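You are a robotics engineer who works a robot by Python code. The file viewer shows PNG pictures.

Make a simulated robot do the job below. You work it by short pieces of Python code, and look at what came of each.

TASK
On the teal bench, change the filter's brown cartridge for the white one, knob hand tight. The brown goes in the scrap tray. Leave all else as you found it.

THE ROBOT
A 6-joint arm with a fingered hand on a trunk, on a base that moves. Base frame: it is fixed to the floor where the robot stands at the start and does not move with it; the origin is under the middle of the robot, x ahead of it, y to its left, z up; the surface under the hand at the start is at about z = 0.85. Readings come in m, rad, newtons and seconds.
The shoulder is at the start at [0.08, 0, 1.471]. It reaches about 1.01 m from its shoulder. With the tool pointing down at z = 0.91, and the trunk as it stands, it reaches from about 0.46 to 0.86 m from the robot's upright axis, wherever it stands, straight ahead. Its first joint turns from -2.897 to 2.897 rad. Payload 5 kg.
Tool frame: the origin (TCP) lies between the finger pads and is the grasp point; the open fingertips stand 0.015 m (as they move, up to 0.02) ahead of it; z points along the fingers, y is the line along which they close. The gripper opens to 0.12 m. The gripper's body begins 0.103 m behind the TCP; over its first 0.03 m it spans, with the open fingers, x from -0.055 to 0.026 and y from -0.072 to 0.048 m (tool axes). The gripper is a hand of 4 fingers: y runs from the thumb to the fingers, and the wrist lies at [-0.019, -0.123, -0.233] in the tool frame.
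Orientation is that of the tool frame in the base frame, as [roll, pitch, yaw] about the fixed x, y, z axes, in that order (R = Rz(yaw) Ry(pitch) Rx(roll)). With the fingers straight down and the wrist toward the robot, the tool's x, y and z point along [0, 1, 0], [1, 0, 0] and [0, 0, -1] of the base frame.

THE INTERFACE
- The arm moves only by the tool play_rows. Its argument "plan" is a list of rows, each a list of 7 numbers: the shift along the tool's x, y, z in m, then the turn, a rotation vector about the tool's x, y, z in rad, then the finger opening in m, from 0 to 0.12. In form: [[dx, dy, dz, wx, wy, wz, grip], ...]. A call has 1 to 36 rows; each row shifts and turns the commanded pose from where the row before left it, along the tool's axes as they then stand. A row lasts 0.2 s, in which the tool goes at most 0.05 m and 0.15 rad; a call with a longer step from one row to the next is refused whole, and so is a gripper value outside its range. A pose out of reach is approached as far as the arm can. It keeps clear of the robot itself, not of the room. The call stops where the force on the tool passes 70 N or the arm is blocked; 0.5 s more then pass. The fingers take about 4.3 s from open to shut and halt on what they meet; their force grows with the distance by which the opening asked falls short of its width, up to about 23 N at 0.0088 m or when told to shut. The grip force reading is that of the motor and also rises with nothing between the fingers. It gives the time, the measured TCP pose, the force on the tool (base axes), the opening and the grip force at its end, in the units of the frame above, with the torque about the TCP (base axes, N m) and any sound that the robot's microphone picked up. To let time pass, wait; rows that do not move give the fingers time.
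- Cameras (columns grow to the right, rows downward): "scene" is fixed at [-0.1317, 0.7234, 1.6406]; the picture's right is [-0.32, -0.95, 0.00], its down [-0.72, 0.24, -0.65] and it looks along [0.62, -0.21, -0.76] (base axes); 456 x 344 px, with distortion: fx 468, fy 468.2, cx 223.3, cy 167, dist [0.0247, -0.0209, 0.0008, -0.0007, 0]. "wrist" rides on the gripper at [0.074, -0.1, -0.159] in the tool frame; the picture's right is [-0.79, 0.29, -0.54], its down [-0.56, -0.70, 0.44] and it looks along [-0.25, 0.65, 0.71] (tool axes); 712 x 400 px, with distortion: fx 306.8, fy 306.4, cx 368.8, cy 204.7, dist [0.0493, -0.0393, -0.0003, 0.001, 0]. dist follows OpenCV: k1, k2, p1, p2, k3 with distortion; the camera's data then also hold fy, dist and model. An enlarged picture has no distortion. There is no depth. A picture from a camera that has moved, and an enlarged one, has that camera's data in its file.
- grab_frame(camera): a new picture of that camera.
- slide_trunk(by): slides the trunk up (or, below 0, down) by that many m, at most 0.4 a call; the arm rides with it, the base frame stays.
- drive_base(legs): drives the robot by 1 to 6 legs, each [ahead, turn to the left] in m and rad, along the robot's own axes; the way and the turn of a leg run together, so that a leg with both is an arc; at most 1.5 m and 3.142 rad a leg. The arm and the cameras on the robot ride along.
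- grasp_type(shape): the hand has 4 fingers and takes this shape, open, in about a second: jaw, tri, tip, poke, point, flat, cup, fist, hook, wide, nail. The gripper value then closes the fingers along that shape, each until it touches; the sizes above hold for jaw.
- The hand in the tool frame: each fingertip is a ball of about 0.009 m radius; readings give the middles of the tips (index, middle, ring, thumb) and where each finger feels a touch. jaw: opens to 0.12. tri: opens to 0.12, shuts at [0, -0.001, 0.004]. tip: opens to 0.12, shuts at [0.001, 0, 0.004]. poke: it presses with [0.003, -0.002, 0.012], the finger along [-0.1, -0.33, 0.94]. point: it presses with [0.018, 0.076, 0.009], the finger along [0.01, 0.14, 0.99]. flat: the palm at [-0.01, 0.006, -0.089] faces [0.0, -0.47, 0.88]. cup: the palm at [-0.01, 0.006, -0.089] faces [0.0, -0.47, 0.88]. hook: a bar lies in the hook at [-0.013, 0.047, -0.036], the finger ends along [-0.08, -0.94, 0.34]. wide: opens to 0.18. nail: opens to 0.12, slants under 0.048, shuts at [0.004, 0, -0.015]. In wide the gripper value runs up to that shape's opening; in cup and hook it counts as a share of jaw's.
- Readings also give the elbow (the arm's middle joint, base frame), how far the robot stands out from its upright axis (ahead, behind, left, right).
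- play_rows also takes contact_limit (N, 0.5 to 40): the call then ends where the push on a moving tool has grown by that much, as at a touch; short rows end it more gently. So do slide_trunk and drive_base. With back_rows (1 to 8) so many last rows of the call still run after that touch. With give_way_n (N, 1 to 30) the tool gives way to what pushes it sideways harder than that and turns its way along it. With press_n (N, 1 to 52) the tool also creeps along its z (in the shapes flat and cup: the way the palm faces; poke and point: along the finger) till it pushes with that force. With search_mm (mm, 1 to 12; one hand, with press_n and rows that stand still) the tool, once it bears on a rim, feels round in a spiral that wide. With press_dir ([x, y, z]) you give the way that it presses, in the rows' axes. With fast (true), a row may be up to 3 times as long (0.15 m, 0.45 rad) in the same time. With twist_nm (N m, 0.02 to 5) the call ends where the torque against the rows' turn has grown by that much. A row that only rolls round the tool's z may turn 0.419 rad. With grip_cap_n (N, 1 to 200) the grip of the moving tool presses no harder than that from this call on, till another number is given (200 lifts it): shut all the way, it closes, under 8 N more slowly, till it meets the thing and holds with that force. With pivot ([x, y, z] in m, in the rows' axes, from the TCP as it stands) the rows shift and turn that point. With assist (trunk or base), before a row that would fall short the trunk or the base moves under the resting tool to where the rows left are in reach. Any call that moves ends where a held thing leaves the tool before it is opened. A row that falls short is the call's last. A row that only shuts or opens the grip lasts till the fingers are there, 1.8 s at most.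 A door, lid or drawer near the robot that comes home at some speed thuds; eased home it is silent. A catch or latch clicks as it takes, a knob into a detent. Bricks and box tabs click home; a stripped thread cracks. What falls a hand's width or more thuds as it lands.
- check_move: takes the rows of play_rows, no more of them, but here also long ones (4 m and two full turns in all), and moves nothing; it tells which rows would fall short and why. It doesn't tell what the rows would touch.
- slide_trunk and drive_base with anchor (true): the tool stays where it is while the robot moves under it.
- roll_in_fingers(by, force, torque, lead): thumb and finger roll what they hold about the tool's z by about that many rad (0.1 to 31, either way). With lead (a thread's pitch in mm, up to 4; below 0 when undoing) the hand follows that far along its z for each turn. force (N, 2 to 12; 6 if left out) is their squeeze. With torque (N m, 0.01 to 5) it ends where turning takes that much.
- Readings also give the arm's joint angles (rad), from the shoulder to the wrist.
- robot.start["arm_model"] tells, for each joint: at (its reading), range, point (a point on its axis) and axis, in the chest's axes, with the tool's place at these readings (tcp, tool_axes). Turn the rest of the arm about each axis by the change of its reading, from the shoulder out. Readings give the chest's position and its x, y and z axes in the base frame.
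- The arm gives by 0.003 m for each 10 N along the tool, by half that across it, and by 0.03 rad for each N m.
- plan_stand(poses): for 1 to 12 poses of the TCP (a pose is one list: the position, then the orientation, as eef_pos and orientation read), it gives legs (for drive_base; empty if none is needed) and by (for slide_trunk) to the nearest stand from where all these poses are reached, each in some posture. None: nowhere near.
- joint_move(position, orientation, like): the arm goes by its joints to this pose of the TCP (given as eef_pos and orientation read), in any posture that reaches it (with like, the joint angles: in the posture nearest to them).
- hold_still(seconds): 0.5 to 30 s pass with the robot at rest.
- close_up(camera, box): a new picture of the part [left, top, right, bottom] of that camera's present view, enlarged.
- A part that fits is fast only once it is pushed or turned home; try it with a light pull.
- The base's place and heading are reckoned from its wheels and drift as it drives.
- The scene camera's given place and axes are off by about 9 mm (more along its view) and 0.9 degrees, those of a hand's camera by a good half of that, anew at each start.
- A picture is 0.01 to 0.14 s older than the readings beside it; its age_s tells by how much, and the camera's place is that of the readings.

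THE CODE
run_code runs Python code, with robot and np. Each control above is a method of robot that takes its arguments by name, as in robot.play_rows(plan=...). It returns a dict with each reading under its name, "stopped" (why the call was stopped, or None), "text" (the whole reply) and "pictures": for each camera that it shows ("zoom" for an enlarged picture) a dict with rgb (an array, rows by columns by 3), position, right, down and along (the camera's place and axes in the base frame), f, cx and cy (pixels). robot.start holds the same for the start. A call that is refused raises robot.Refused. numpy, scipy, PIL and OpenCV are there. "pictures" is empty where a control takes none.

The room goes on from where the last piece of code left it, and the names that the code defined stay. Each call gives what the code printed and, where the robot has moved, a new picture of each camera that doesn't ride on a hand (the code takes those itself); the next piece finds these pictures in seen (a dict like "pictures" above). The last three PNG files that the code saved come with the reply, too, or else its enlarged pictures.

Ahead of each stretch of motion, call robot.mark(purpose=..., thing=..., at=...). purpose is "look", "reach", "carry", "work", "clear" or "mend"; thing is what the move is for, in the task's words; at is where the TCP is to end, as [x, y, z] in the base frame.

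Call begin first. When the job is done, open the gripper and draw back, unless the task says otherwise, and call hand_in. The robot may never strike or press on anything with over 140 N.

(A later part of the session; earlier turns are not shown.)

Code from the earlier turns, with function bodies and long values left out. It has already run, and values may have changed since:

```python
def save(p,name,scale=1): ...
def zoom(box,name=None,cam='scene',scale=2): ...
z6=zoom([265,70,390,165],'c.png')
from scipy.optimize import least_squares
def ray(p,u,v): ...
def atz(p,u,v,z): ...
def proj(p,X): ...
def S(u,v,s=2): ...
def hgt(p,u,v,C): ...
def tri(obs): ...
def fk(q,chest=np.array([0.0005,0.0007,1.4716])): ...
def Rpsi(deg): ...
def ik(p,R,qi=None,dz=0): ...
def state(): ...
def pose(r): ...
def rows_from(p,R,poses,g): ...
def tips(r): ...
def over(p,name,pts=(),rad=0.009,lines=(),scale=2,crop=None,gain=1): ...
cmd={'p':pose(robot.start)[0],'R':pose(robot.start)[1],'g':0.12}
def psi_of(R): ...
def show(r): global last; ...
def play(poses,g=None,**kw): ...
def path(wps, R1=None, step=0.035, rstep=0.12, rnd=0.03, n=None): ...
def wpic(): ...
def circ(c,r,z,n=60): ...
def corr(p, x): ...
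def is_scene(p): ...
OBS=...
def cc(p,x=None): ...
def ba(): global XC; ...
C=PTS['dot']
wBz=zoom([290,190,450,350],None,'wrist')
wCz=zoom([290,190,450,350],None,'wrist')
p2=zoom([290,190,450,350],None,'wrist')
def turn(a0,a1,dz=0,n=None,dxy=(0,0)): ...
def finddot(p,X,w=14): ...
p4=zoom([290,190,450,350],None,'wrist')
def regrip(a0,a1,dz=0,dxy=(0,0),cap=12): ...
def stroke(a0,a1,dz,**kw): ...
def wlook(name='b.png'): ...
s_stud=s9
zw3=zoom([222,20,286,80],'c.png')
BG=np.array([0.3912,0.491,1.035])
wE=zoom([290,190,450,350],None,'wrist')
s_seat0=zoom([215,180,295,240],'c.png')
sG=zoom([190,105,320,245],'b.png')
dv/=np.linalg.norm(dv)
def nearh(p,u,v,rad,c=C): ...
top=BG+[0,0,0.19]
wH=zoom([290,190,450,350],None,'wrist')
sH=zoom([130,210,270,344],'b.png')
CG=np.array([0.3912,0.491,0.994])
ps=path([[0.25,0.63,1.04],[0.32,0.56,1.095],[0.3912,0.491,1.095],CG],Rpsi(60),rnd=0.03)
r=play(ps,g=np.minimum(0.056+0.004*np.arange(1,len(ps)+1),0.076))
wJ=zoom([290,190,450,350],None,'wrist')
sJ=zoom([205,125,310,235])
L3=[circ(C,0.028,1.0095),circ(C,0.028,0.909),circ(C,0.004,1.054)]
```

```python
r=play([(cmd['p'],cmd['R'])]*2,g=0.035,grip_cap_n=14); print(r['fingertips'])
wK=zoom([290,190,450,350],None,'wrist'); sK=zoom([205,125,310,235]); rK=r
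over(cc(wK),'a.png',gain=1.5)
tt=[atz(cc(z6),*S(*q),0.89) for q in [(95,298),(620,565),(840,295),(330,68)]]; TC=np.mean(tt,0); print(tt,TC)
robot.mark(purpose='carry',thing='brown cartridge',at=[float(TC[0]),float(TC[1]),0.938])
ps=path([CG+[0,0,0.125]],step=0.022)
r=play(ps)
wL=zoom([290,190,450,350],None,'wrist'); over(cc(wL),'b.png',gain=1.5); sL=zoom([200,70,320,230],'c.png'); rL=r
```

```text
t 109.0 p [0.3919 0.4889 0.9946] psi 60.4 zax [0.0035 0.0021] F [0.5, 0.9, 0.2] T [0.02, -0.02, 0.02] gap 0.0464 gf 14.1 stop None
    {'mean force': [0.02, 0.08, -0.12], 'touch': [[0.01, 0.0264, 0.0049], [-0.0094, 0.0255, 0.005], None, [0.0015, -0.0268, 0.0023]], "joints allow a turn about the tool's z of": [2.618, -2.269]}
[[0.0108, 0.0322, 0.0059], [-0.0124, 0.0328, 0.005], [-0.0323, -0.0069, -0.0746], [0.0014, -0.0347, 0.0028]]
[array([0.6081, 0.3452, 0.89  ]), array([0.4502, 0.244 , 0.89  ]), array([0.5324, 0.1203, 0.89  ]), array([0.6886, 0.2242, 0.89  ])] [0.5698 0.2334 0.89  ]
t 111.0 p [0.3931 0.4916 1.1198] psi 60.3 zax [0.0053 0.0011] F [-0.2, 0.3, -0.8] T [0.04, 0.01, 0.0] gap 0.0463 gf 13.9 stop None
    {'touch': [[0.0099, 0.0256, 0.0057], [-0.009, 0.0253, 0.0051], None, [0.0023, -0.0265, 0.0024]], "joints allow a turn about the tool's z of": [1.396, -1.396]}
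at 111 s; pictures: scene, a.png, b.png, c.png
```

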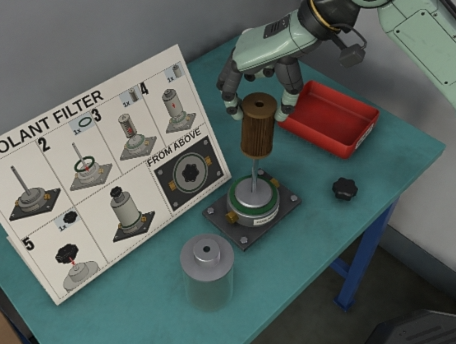

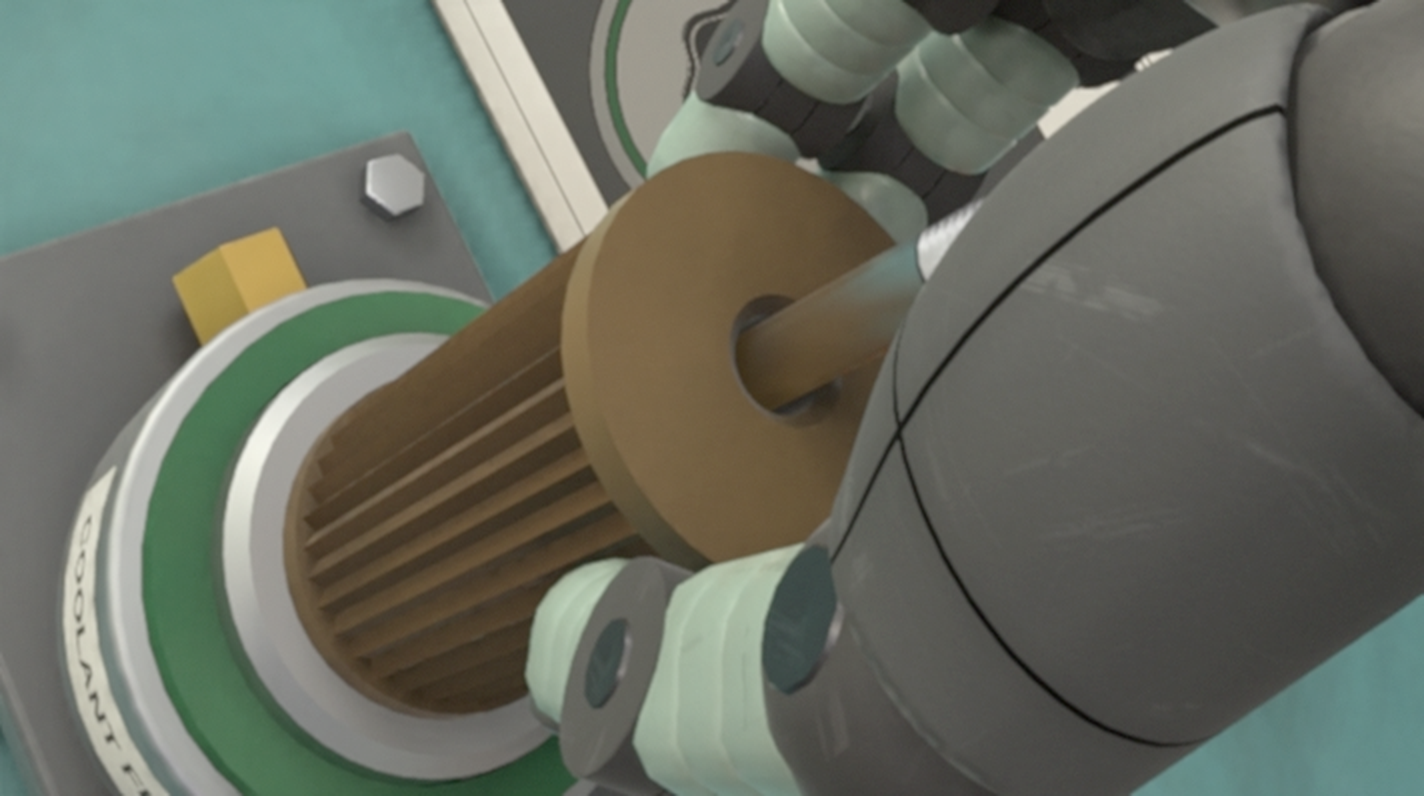

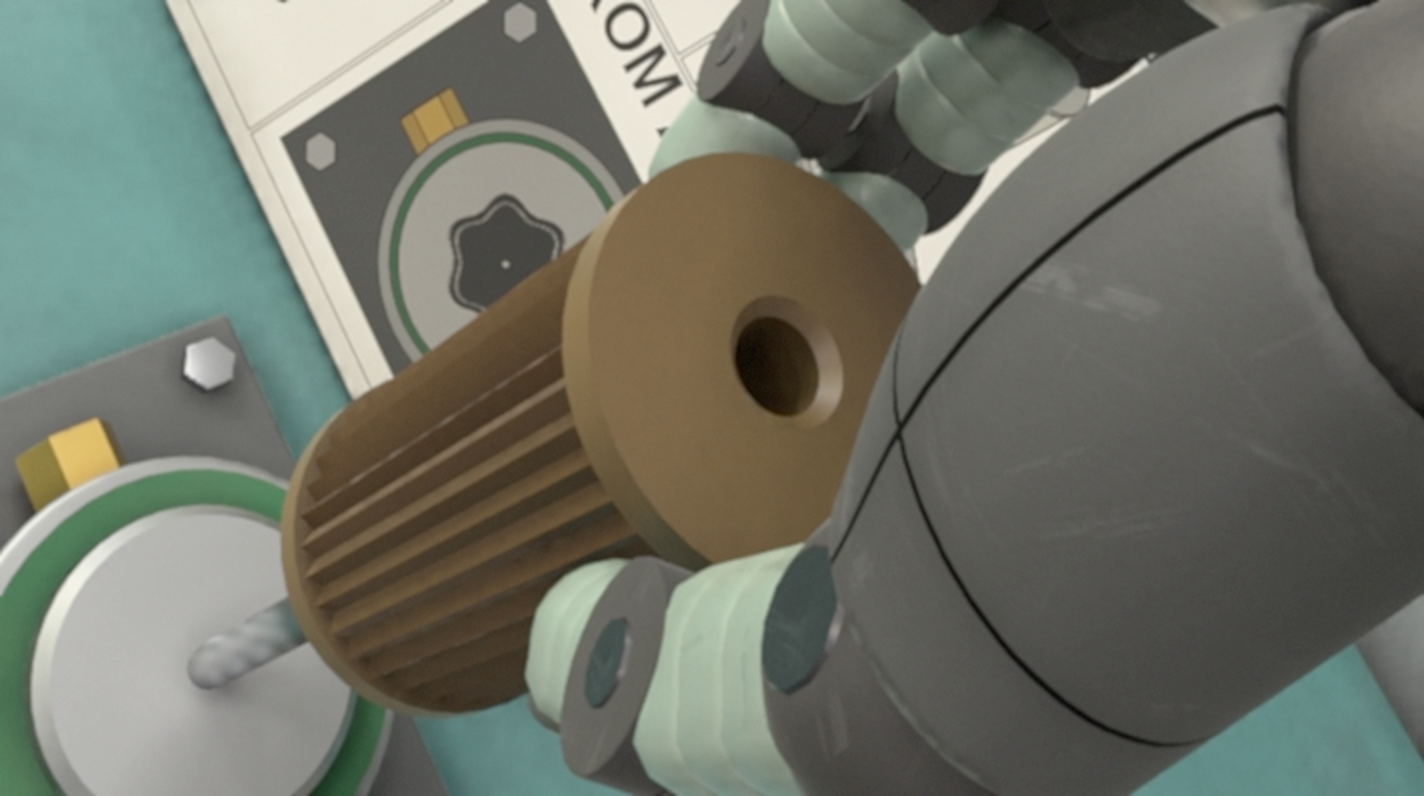

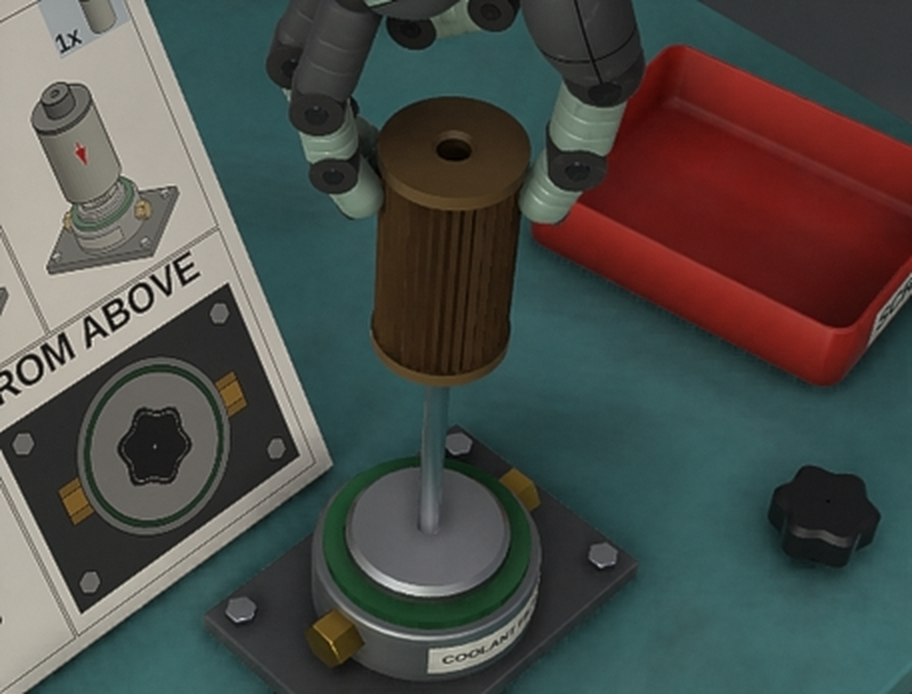

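```python
T=np.array([0.570,0.233,0.938])
print(ik(T,Rpsi(25),None,-0.04)[2][3])
ps=path([CG+[0,0,0.172],[0.50,0.335,1.14],[T[0],T[1],1.09],[T[0],T[1],1.06]],Rpsi(25),rnd=0.02)
r=play(ps)
if not r['stopped']:
    r=robot.slide_trunk(by=-0.11); show(r); cmd['p']=cmd['p']+[0,0,-0.11]
    r=play([(np.array([T[0],T[1],z]),Rpsi(25)) for z in (0.946,0.942,0.940,0.938,0.936,0.934,0.932,0.930)],contact_limit=3)
wM=zoom([290,190,450,350],None,'wrist'); over(cc(wM),'a.png',gain=1.5); sM=zoom([265,40,390,165],'b.png')
s_bare=zoom([205,125,310,235],'c.png')
```

```text
[0.177  0.0413 1.0364]
t 114.4 p [0.5708 0.2325 1.0621] psi 24.9 zax [-0.0032  0.0007] F [-0.2, -0.5, -1.3] T [0.03, 0.0, 0.01] gap 0.0465 gf 13.4 stop None
    {'touch': [[0.0096, 0.0257, 0.0048], [-0.0091, 0.025, 0.0056], None, [0.001, -0.0276, 0.0026]], "joints allow a turn about the tool's z of": [1.396, -1.571]}
t 116.2 p [0.5706 0.2326 0.9518] psi 24.9 zax [-0.0024 -0.0011] F [0.1, 1.1, -0.8] T [-0.01, 0.02, 0.01] gap 0.0465 gf 14.0 stop None
    {'touch': [[0.0099, 0.026, 0.0052], [-0.0093, 0.0254, 0.0053], None, [0.001, -0.0277, 0.0027]]}
t 118.1 p [0.5714 0.2312 0.9398] psi 24.9 zax [-0.0024 -0.0011] F [-0.1, 0.1, 0.6] T [0.0, -0.04, 0.01] gap 0.0465 gf 13.4 stop stopped in row 7: the force on the tool changed by as much as was asked; the commanded pose now lies on the row's line, as far along as the tool got
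    {'touch': [[0.0098, 0.0259, 0.0057], [-0.0088, 0.0245, 0.0046], None, [0.0014, -0.0276, 0.0025]], "joints allow a turn about the tool's z of": [1.571, -1.571], 'stopped in row 7': "the force on the tool changed by as much as was asked; the commanded pose now lies on the row's line, as far along as the tool got"}
at 118 s; pictures: scene, a.png, b.png, c.png
```

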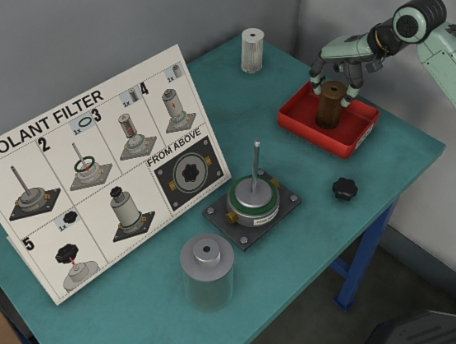

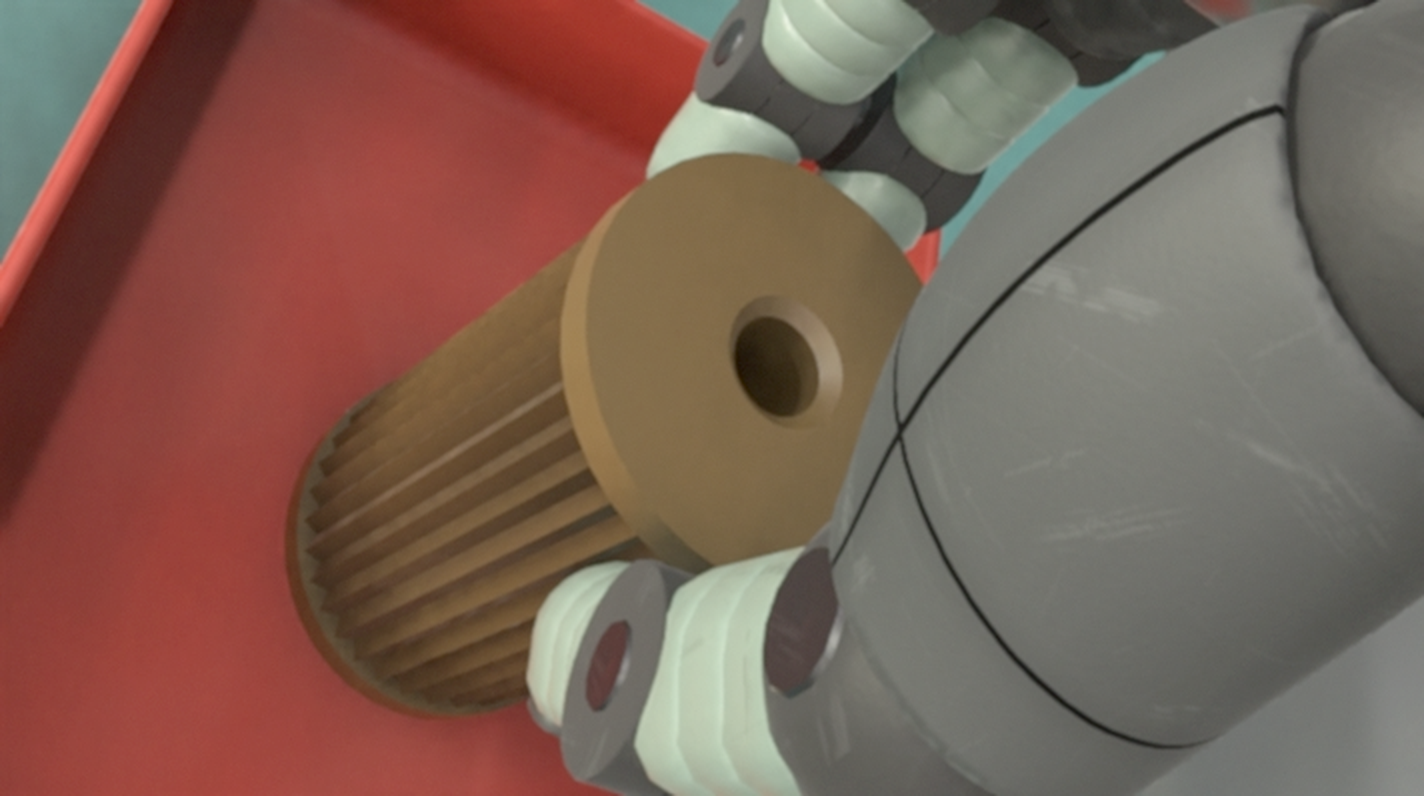

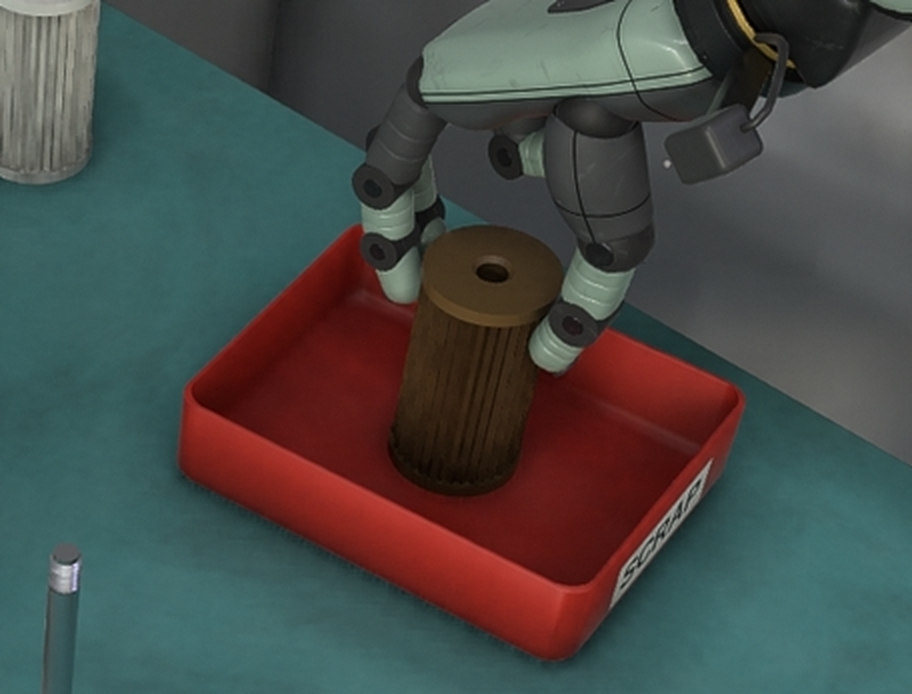

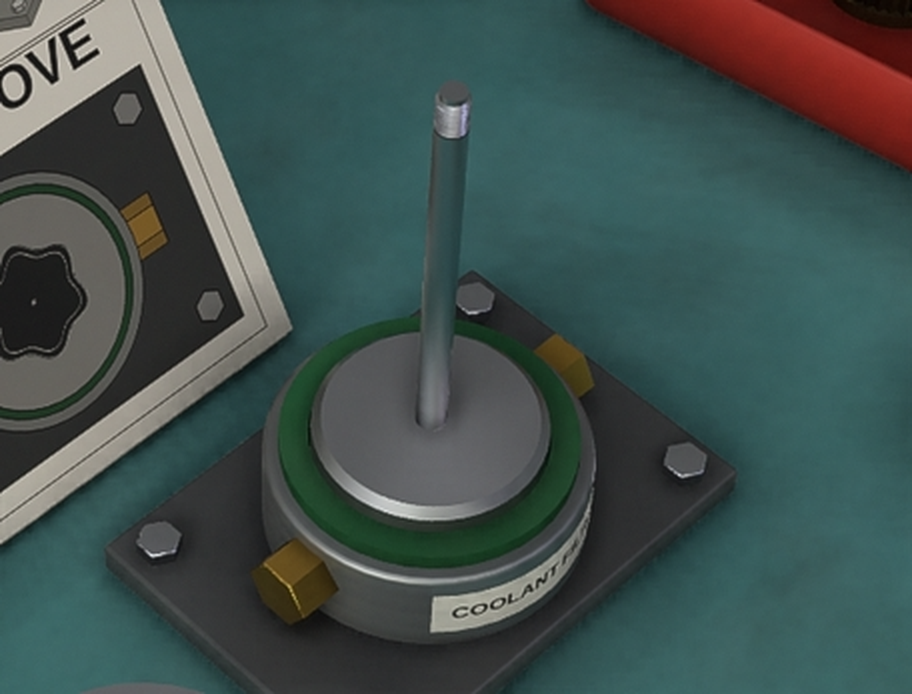

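```python
OBS['brownT']=[(sM,S(493,269),0.8),(wM,S(786,361),2)]
OBS['brownL']=[(sL,S(454,146),0.8),(wL,S(787,361),2)]
OBS['bowlH']=[(sH,S(487,203),0.8),(wH,S(752.5,390),2)]
OBS['b1']+= [(wL,S(210,363),2),(wK,S(395,184),2),(wE,S(333,258),2)]
OBS['cdot']+=[(wL,S(505,264),2),(wH,S(1365,665),3)]
OBS['dot']+=[(wCz,(369.2,187.7),2),(wBz,(367.8,190.9),2),(p2,(368.0,187.4),2),(p4,(369.0,191.5),2)]
for k in('kd2','kd3'): OBS[k][1]=(OBS[k][1][0],OBS[k][1][1],2)
PTS=ba()
ztop=PTS['brownT'][2]-0.003
W=atz(cc(zw3),*S(444,166),ztop); print('white top',W, 'bottom centre',atz(cc(zw3),*S(426,541),0.85), 'h',hgt(cc(zw3),*S(444,166),atz(cc(zw3),*S(426,541),0.85)))
over(cc(zw3),'a.png',lines=[circ(W,0.028,ztop),circ(W,0.028,0.85)])
cmd['p']=np.array([T[0],T[1],0.9385])
print(robot.check_move(plan=rows_from(cmd['p'],cmd['R'],[(np.array([T[0],T[1],1.0]),Rpsi(25)),(np.array([W[0],W[1],0.99]),Rpsi(20)),(np.array([W[0],W[1],0.935]),Rpsi(20))],0.076))['text'])
print(ik(np.array([W[0],W[1],0.935]),Rpsi(20),None,-0.04))
```

```text
cams [ 0.0033 -0.0024  0.0039 -0.0039 -0.0016  0.0142  0.001  -0.006  -0.0017  0.0004 -0.0002 -0.0008] rms 0.5665195661207066 max 1.9290536901874873
dot [0.392  0.4901 1.0693] [0.0003 0.0003 0.0008]
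pc1 [0.4106 0.5912 0.86  ] [0.002  0.0009 0.0038]
pc2 [0.3034 0.542  0.8589] [0.001  0.0009 0.0028]
b1 [0.4047 0.5752 0.8675] [0.0007 0.0006 0.0015]
b2 [0.3191 0.5361 0.8669] [0.0009 0.0007 0.002 ]
ctr [0.6162 0.5661 1.1168] [0.0028 0.0007 0.0022]
cbr [0.4808 0.5034 0.856 ] [0.0011 0.0009 0.0022]
cdot [0.4752 0.5935 0.9108] [0.0009 0.0006 0.0014]
chex [0.4814 0.5327 0.8788] [0.0009 0.0007 0.0017]
c4 [0.5611 0.605  1.0567] [0.0012 0.0006 0.0016]
kd2 [0.3638 0.2988 0.902 ] [0.0006 0.0005 0.0011]
kd3 [0.3639 0.2978 0.8811] [0.0006 0.0006 0.0011]
brownT [0.5707 0.2307 0.9543] [0.0025 0.0009 0.0029]
brownL [0.394  0.4897 1.1327] [0.001  0.0005 0.0013]
bowlH [0.2527 0.6282 0.9881] [0.0014 0.0006 0.0021]
white top [0.8303 0.3231 0.9513] bottom centre [0.8312 0.3225 0.85  ] h [0.8313 0.3227 0.9506]
every row is in reach
fingertips at the last pose, as now bent (base frame): [[0.857, 0.344, 0.931], [0.865, 0.323, 0.931], [0.838, 0.29, 1.014], [0.798, 0.311, 0.933]]
(array([-0.3884,  0.9635,  0.    ,  0.5348, -0.0316, -0.8531,  0.052 ]), np.float64(6.9275933908712764e-09), array([[0.0804, 0.0004, 1.5367],
       [0.0804, 0.0005, 1.4317],
       [0.1732, 0.0384, 1.362 ],
       [0.4103, 0.1355, 1.2312],
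       [0.5082, 0.1756, 1.1847],
       [0.7214, 0.2628, 1.168 ],
       [0.761 , 0.2772, 1.1121]]))
at 118 s; pictures: scene, a.png
```

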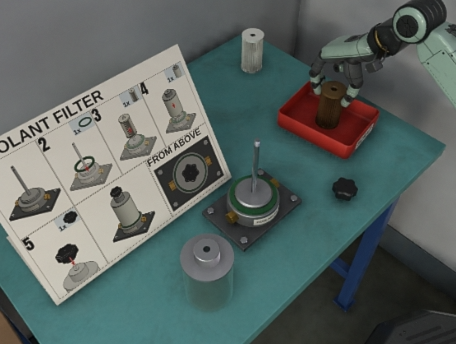

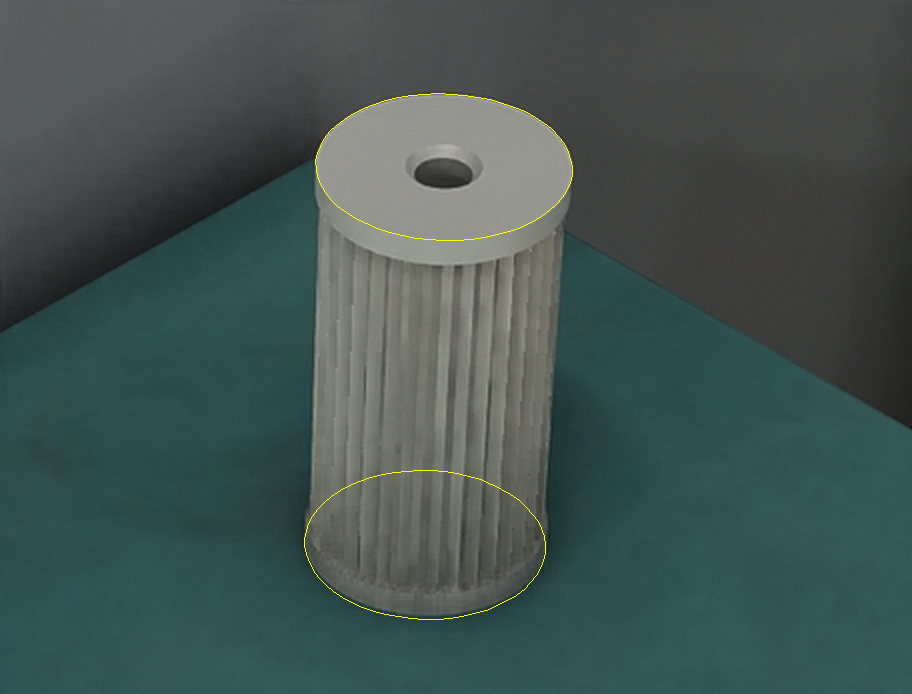

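```python
robot.mark(purpose='clear',thing='brown cartridge',at=[0.57,0.233,0.99])
r=play([(cmd['p'],cmd['R'])],g=0.07)
wM2=zoom([290,190,450,350],None,'wrist')
WG=np.array([0.830,0.324,0.935])
robot.mark(purpose='reach',thing='white cartridge',at=WG.tolist())
ps=path([[T[0],T[1],1.0],[WG[0],WG[1],0.993],WG],Rpsi(20),rnd=0.022)
r=play(ps,g=0.076)
wN=zoom([290,190,450,350],None,'wrist'); over(cc(wN),'a.png',tips(r),lines=[circ(W,0.028,0.9505),circ(W,0.028,0.85)],gain=1.3); sN=zoom([215,5,295,85]); over(cc(sN),'b.png',tips(r))
```

```text
t 119.6 p [0.5717 0.2313 0.9394] psi 24.9 zax [-0.0024 -0.0011] F [0.4, 0.0, 0.8] T [0.0, -0.01, -0.02] gap 0.0692 gf 0.1 stop None
    {'mean force': [-0.03, 0.01, 0.42], "joints allow a turn about the tool's z of": [1.571, -1.571]}
t 123.1 p [0.8291 0.3228 0.936 ] psi 20.4 zax [-0.0011 -0.0015] F [-0.1, 0.8, -0.5] T [-0.02, -0.01, 0.02] gap 0.0748 gf 0.1 stop None
    {"joints allow a turn about the tool's z of": [0.524, -0.175]}
at 123 s; pictures: scene, a.png, b.png
```

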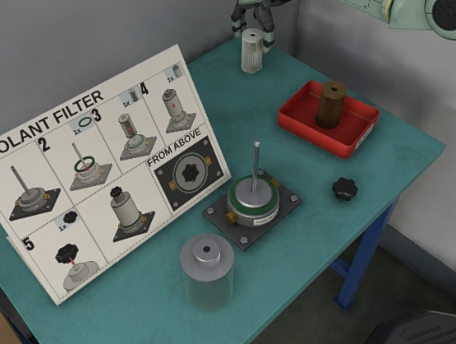

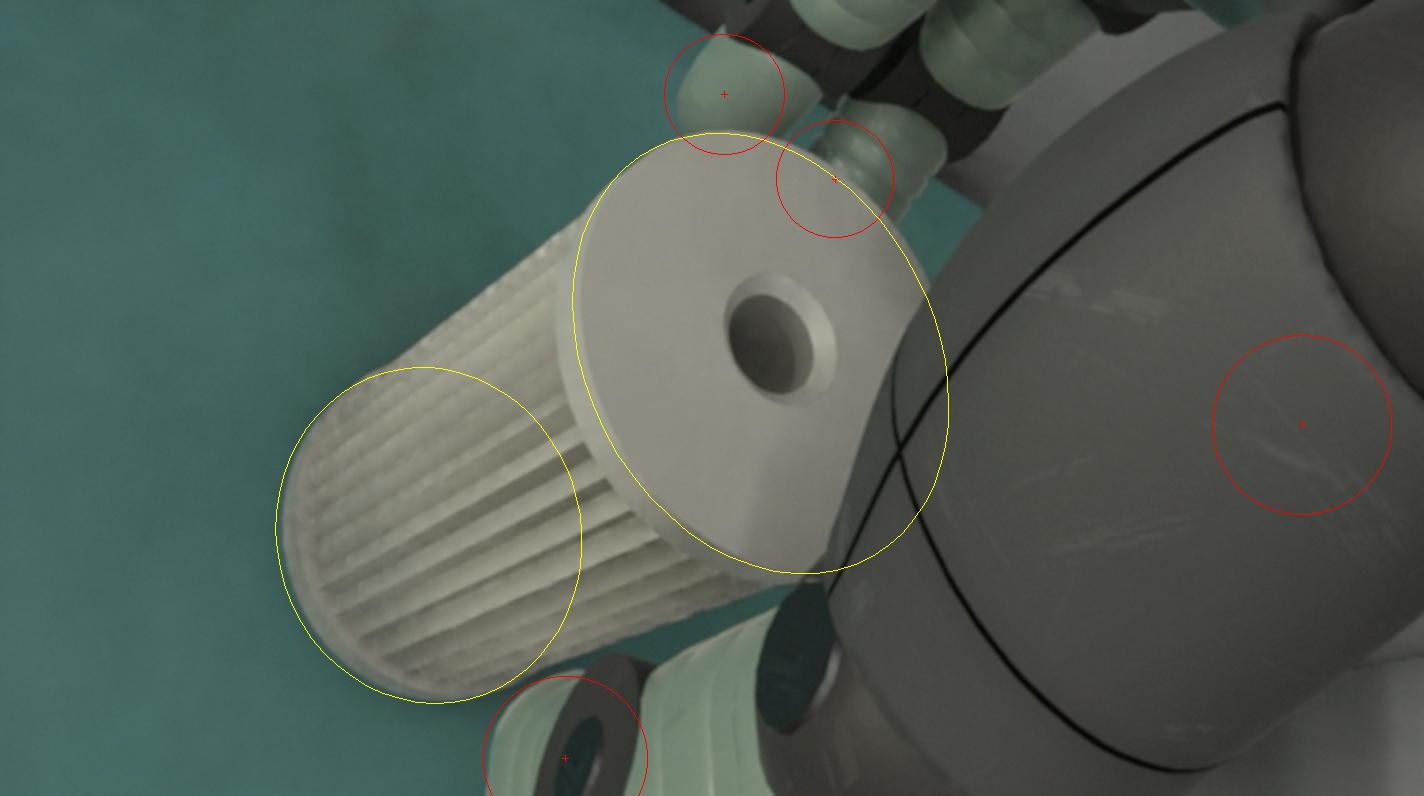

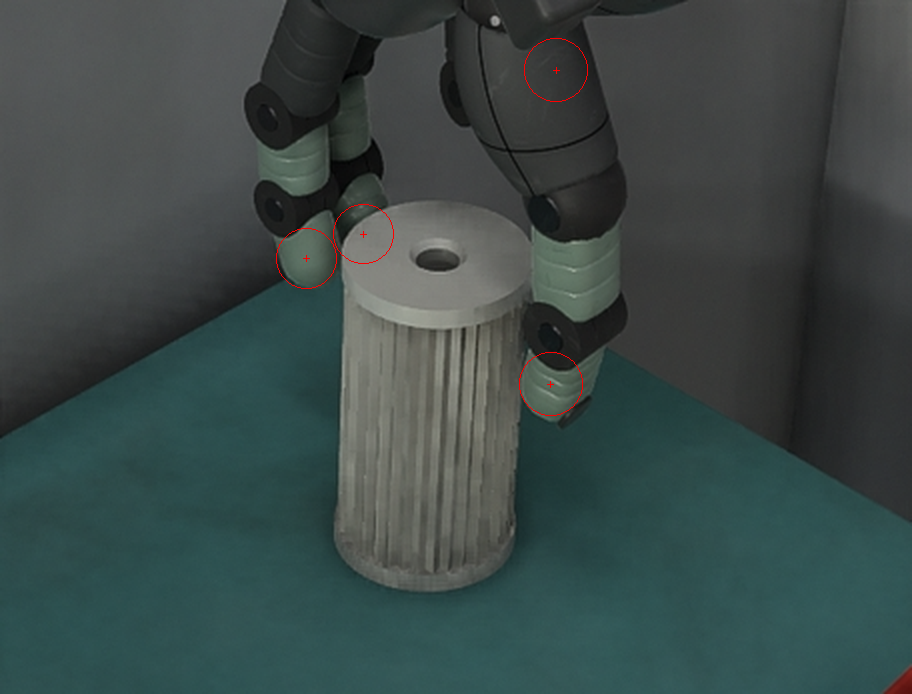

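```python
d=atz(cc(wN),*S(780,338),0.9505)-atz(cc(wN),*S(786,361),0.9505); print(d)
WG2=WG+d
r=play([(WG2,Rpsi(20))]*3,g=[0.072,0.035,0.035],grip_cap_n=14)
wO=zoom([290,190,450,350],None,'wrist'); over(cc(wO),'a.png',gain=1.3)
robot.mark(purpose='carry',thing='white cartridge',at=CG.tolist())
if r['grasp_force']>8 and 0.04<r['finger_gap']<0.056:
    r=robot.slide_trunk(by=0.11); show(r); cmd['p']=cmd['p']+[0,0,0.11]
    ps=path([[0.62,0.35,1.13],[0.43,0.468,1.165],[CG[0],CG[1],1.162],[CG[0],CG[1],1.148]],Rpsi(60),rnd=0.05)
    print(robot.check_move(plan=rows_from(cmd['p'],cmd['R'],ps,0.035))['text'])
    r=play(ps)
rP=r
wP=zoom([290,190,450,350],None,'wrist'); over(cc(wP),'b.png',gain=1.3); sP=zoom([215,70,300,165],'c.png')
```

```text
[0.0016 0.0025 0.    ]
t 124.9 p [0.832  0.3248 0.9363] psi 19.9 zax [-0.     -0.0011] F [0.0, -0.1, 0.9] T [0.05, 0.02, 0.01] gap 0.0453 gf 13.7 stop None
    {'mean force': [-0.17, 0.46, 0.03], 'touch': [[0.0101, 0.0252, 0.0054], [-0.009, 0.0261, 0.0046], None, [0.0007, -0.0278, 0.0031]], "joints allow a turn about the tool's z of": [0.349, -0.175]}
t 126.8 p [0.8313 0.3254 1.0453] psi 19.9 zax [-0.0012 -0.0015] F [-0.4, -0.8, -0.7] T [0.01, -0.01, 0.01] gap 0.0461 gf 14.5 stop None
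    {'touch': [[0.0104, 0.025, 0.0049], [-0.0094, 0.0265, 0.0055], None, [0.0007, -0.0281, 0.0039]]}
every row is in reach
fingertips at the last pose, as now bent (base frame): [[0.398, 0.523, 1.143], [0.417, 0.512, 1.143], [0.418, 0.469, 1.225], [0.374, 0.46, 1.144]]
t 131.0 p [0.3908 0.4887 1.1467] psi 60.1 zax [-0.0048 -0.0003] F [0.5, -0.1, -0.7] T [0.01, -0.05, 0.03] gap 0.0461 gf 14.0 stop None
    {'touch': [[0.0102, 0.0256, 0.0051], [-0.0093, 0.0254, 0.0047], None, [0.0007, -0.0282, 0.0042]], "joints allow a turn about the tool's z of": [1.222, -1.222]}
at 131 s; pictures: scene, a.png, b.png, c.png
```

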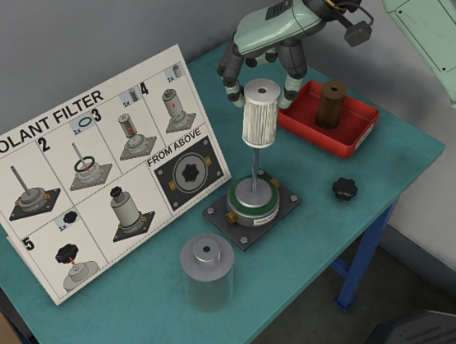

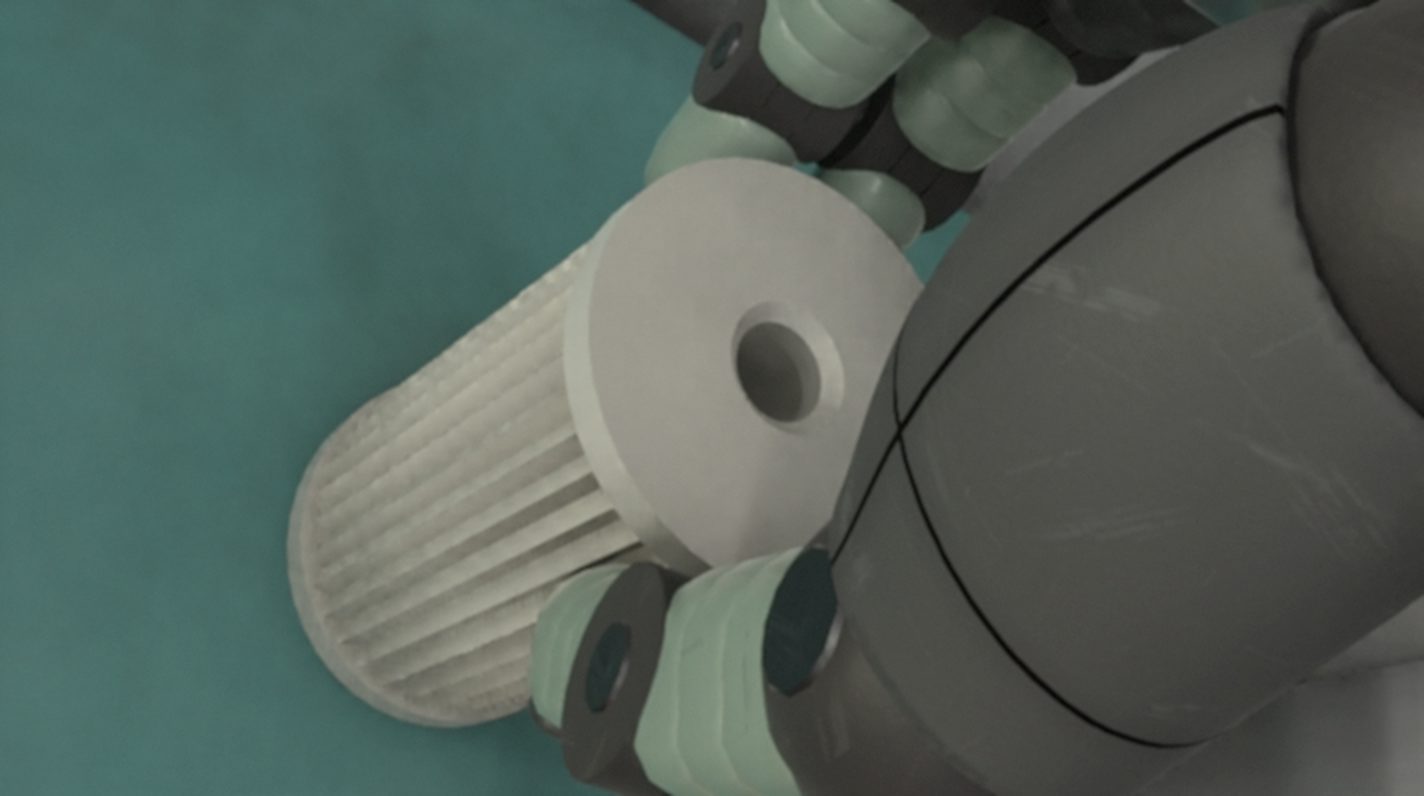

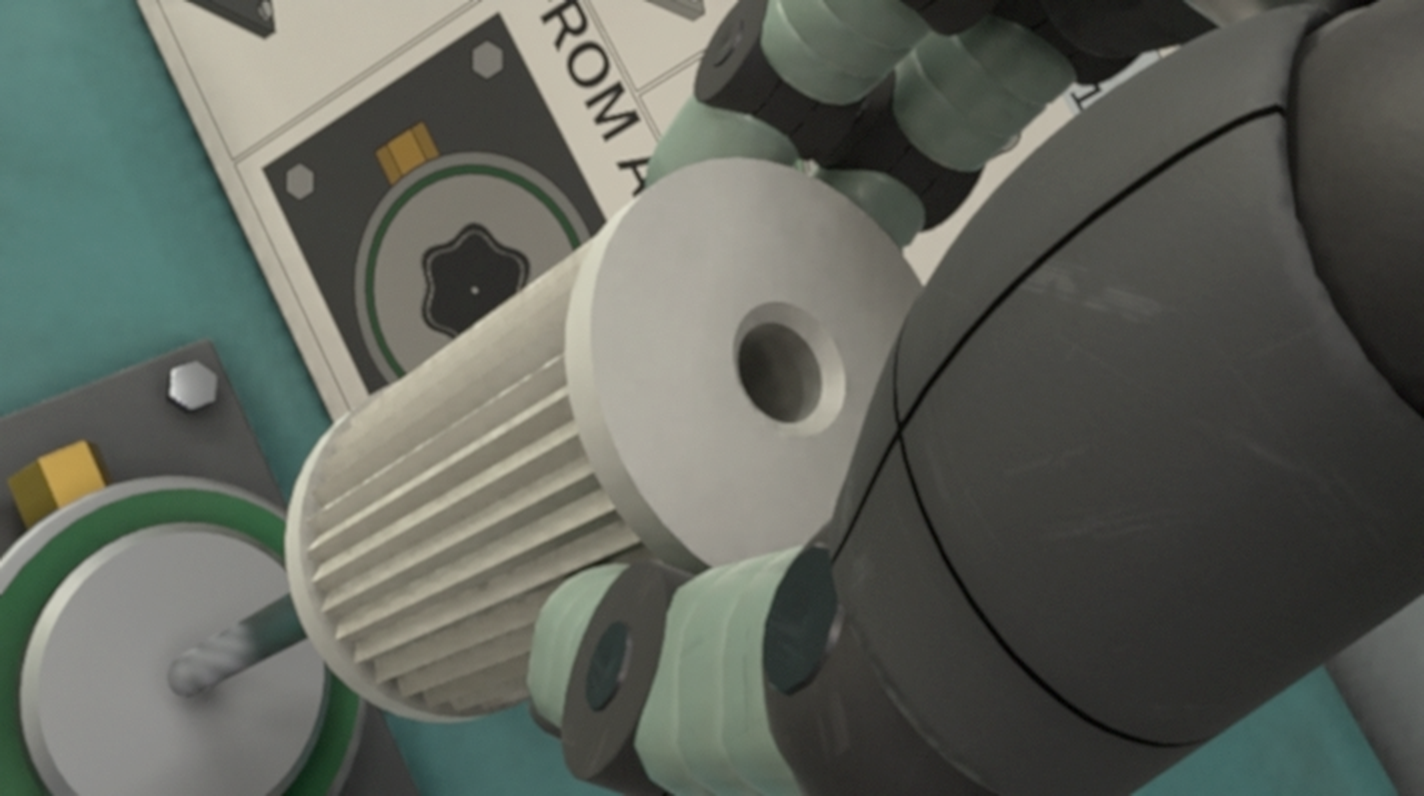

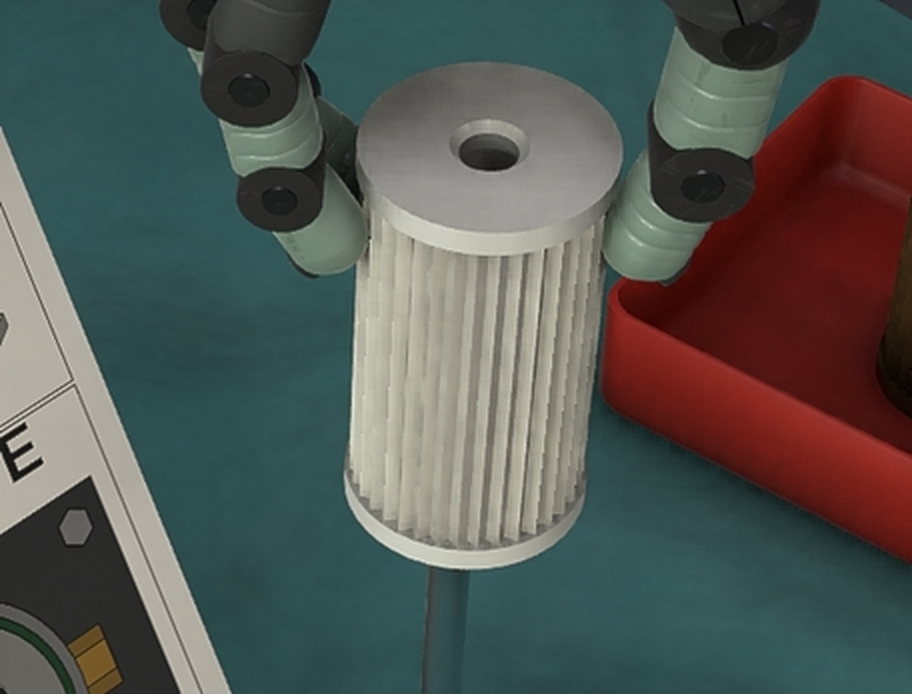

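```python
C=PTS['dot'].copy()
stud_top=hgt(cc(s_stud),*S(446,270),C); stud_bot=hgt(cc(s_bare),*S(431,417),C); print('stud',stud_top,stud_bot)
def relocate(p,pairs):
    p=cc(p)
    def f(x):
        q=corr(p,x); return np.concatenate([x[:3]/0.003,x[3:]/0.0012]+[(proj(q,X)[0]-np.array(uv))/0.5 for uv,X in pairs])
    s=least_squares(f,np.zeros(6),x_scale=0.001); print('reloc',s.x,s.fun[6:].round(1)); return corr(p,s.x)
def rimres(p,uvs,c,rad,ax=np.array([0,0,1.])):
    out=[]
    for uv in uvs:
        o,d=ray(p,*uv); X=o+d*np.dot(c-o,ax)/np.dot(d,ax); out.append(np.linalg.norm(X-c)-rad)
    return np.array(out)
def fitcart(s,w,s_top,w_top,s_rim,w_rim):
    top,_e=tri([ray(s,*S(*s_top)),ray(w,*S(*w_top))])
    def f(x):
        c=np.r_[x[:2],top[2]-0.1]
        return np.r_[rimres(s,[S(*q) for q in s_rim],c,0.028),rimres(w,[S(*q) for q in w_rim],c,0.028)]*1000
    so=least_squares(f,top[:2]); print('top',top,_e,'bottom',so.x,so.fun.round(1)); return top,so.x
wLr=relocate(wL,[(S(210,363),PTS['b1']),(S(505,264),PTS['cdot']),(S(207,668),stud_bot)])
fitcart(cc(sL),wLr,(454,146),(787,361),[(371,338),(400,377),(438,387),(480,376),(510,340)],[(282,545),(305,635),(365,697),(440,715)])
wPr=relocate(wP,[(S(193,385),PTS['b1']),(S(474,290),PTS['cdot']),(S(186,678),stud_bot)])
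tp,bt=fitcart(cc(sP),wPr,(489,145),(789,368),[(345,494),(390,550),(463,569),(540,551),(585,497)],[(286,548),(309,640),(365,700),(440,722)])
over(cc(sP),'a.png',lines=[circ(stud_top,0.028,tp[2]),circ(stud_top,0.028,tp[2]-0.1)])
over(wPr,'b.png',lines=[circ(stud_top,0.028,tp[2]),circ(stud_top,0.028,tp[2]-0.1),circ(stud_bot,0.0345,stud_bot[2]),circ(stud_bot,0.005,stud_bot[2])])
```

```text
stud [0.3919 0.49   1.0532] [0.3919 0.49   0.909 ]
reloc [ 0.0013 -0.0004 -0.0006  0.0003 -0.0004  0.0007] [-0.5 -0.1 -0.1  0.3  0.6 -0.3]
top [0.3933 0.4901 1.1336] [np.float64(0.0001976750598653256), np.float64(0.00019767505986522426)] bottom [0.3928 0.4909] [-0.5  0.4  0.5 -0.7  0.5 -0.4 -0.   0.1 -0.3]
reloc [-0.0012  0.0002 -0.0004  0.0002  0.0002  0.0002] [-0.4  0.4  0.3  0.1  0.1 -0.4]
top [0.3918 0.4879 1.1618] [np.float64(0.0002732050392484914), np.float64(0.0002732050392486048)] bottom [0.3913 0.4884] [ 0.   0.3 -0.  -0.3  0.4 -0.2  0.1  0.1 -0.1]
at 131 s; pictures: a.png, b.png
```

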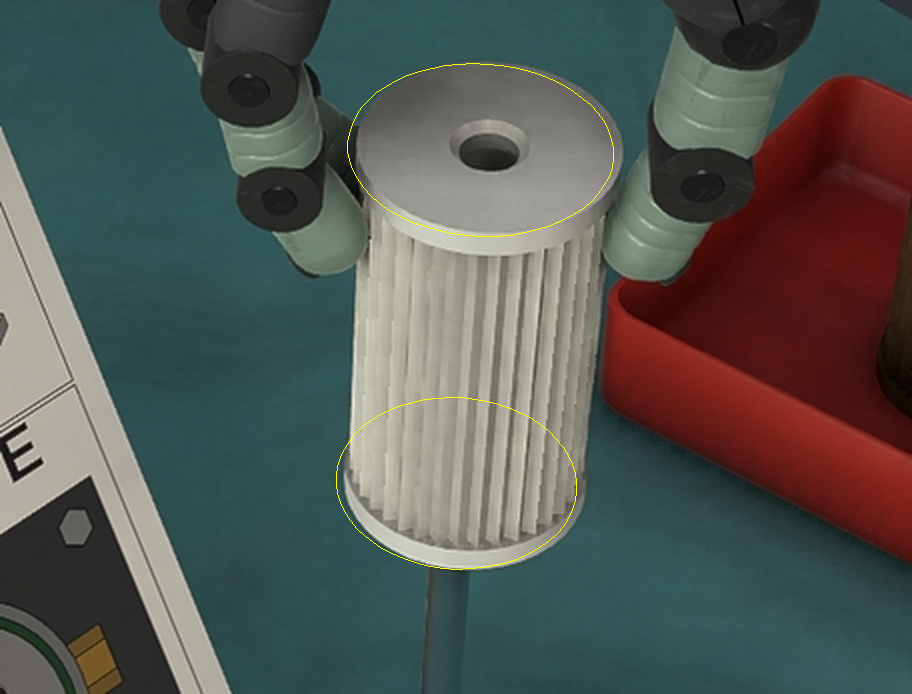

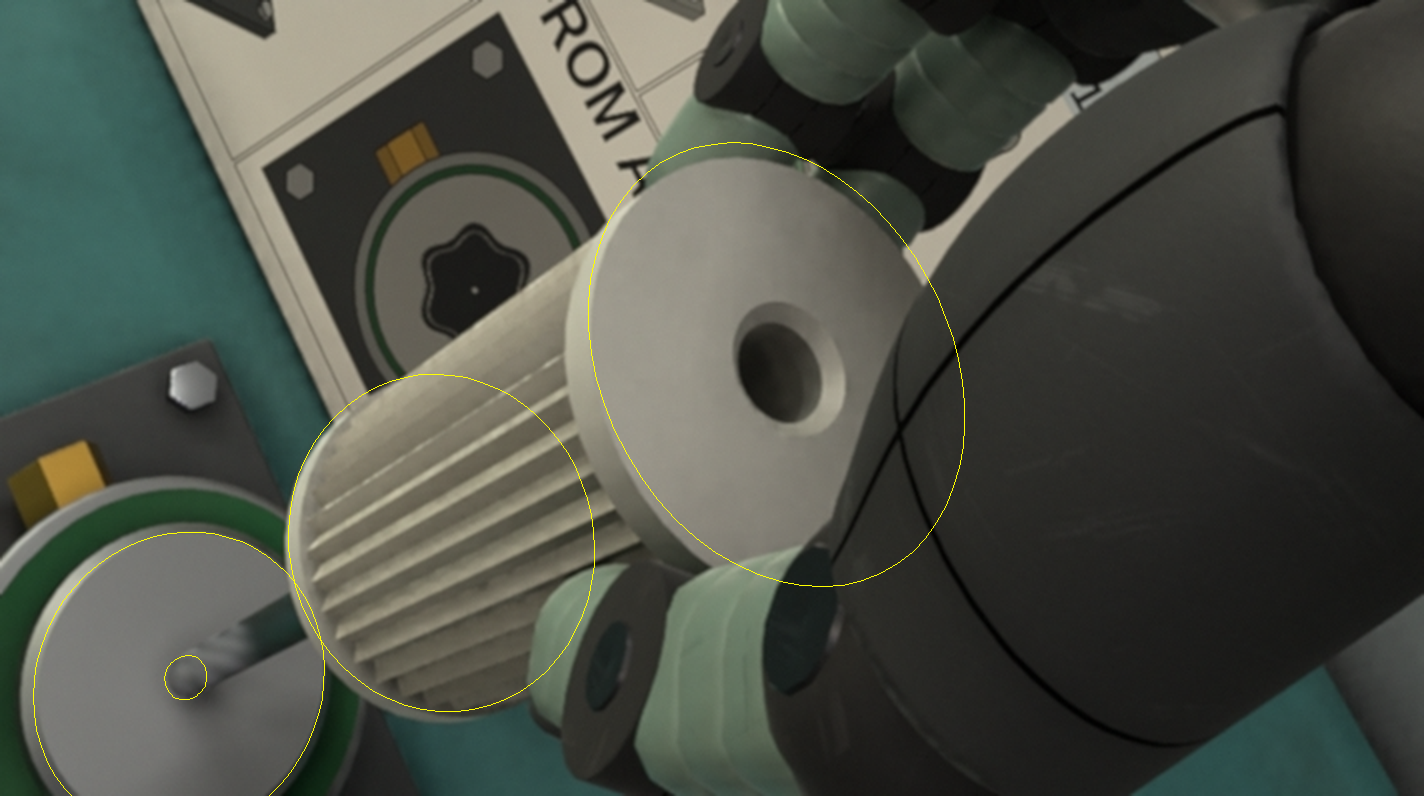

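```python
A=np.array([CG[0]+0.0008,CG[1]+0.0019])
def at(z,a=None): a=A if a is None else a; return np.array([a[0],a[1],z])
r=play([(at(z),Rpsi(60)) for z in (1.144,1.139,1.134,1.129,1.124)],contact_limit=3)
if not r['stopped']:
    r=play(path([at(1.004)],step=0.02))
    if not r['stopped']:
        r=play([(at(z),Rpsi(60)) for z in (1.0,0.997,0.995,0.993,0.991,0.989,0.987)],contact_limit=4)
wQ=zoom([290,190,450,350],None,'wrist'); over(cc(wQ),'a.png',gain=1.3); sQ=zoom([205,125,310,235]); over(cc(sQ),'b.png',lines=[circ(stud_top,0.028,1.009),circ(stud_top,0.028,0.909)])
```

```text
t 132.6 p [0.3917 0.4901 1.1242] psi 60.2 zax [-0.0012 -0.    ] F [-0.3, 0.6, -0.2] T [-0.03, 0.0, 0.01] gap 0.0461 gf 14.0 stop None
    {'touch': [[0.0093, 0.0253, 0.0052], [-0.0088, 0.0259, 0.0055], None, [0.0015, -0.0277, 0.0039]], "joints allow a turn about the tool's z of": [1.396, -1.396]}
t 134.6 p [0.3915 0.4921 1.0035] psi 60.2 zax [-0.0048 -0.0003] F [0.3, 0.1, -1.4] T [0.0, -0.01, 0.0] gap 0.0461 gf 13.9 stop None
    {'touch': [[0.0102, 0.0264, 0.0044], [-0.0086, 0.0266, 0.0047], None, [0.0008, -0.0277, 0.0032]], "joints allow a turn about the tool's z of": [2.094, -2.269]}
t 136.3 p [0.3916 0.4932 0.995 ] psi 60.2 zax [-0.003  -0.0013] F [0.4, 0.8, 1.7] T [0.01, -0.02, 0.02] gap 0.0462 gf 13.8 stop stopped in row 6: the force on the tool changed by as much as was asked; the commanded pose now lies on the row's line, as far along as the tool got
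    {'touch': [[0.0101, 0.0251, 0.0049], [-0.009, 0.0262, 0.0048], None, [0.0008, -0.0285, 0.0039]], "joints allow a turn about the tool's z of": [2.618, -2.269], 'stopped in row 6': "the force on the tool changed by as much as was asked; the commanded pose now lies on the row's line, as far along as the tool got"}
at 136 s; pictures: scene, a.png, b.png
```

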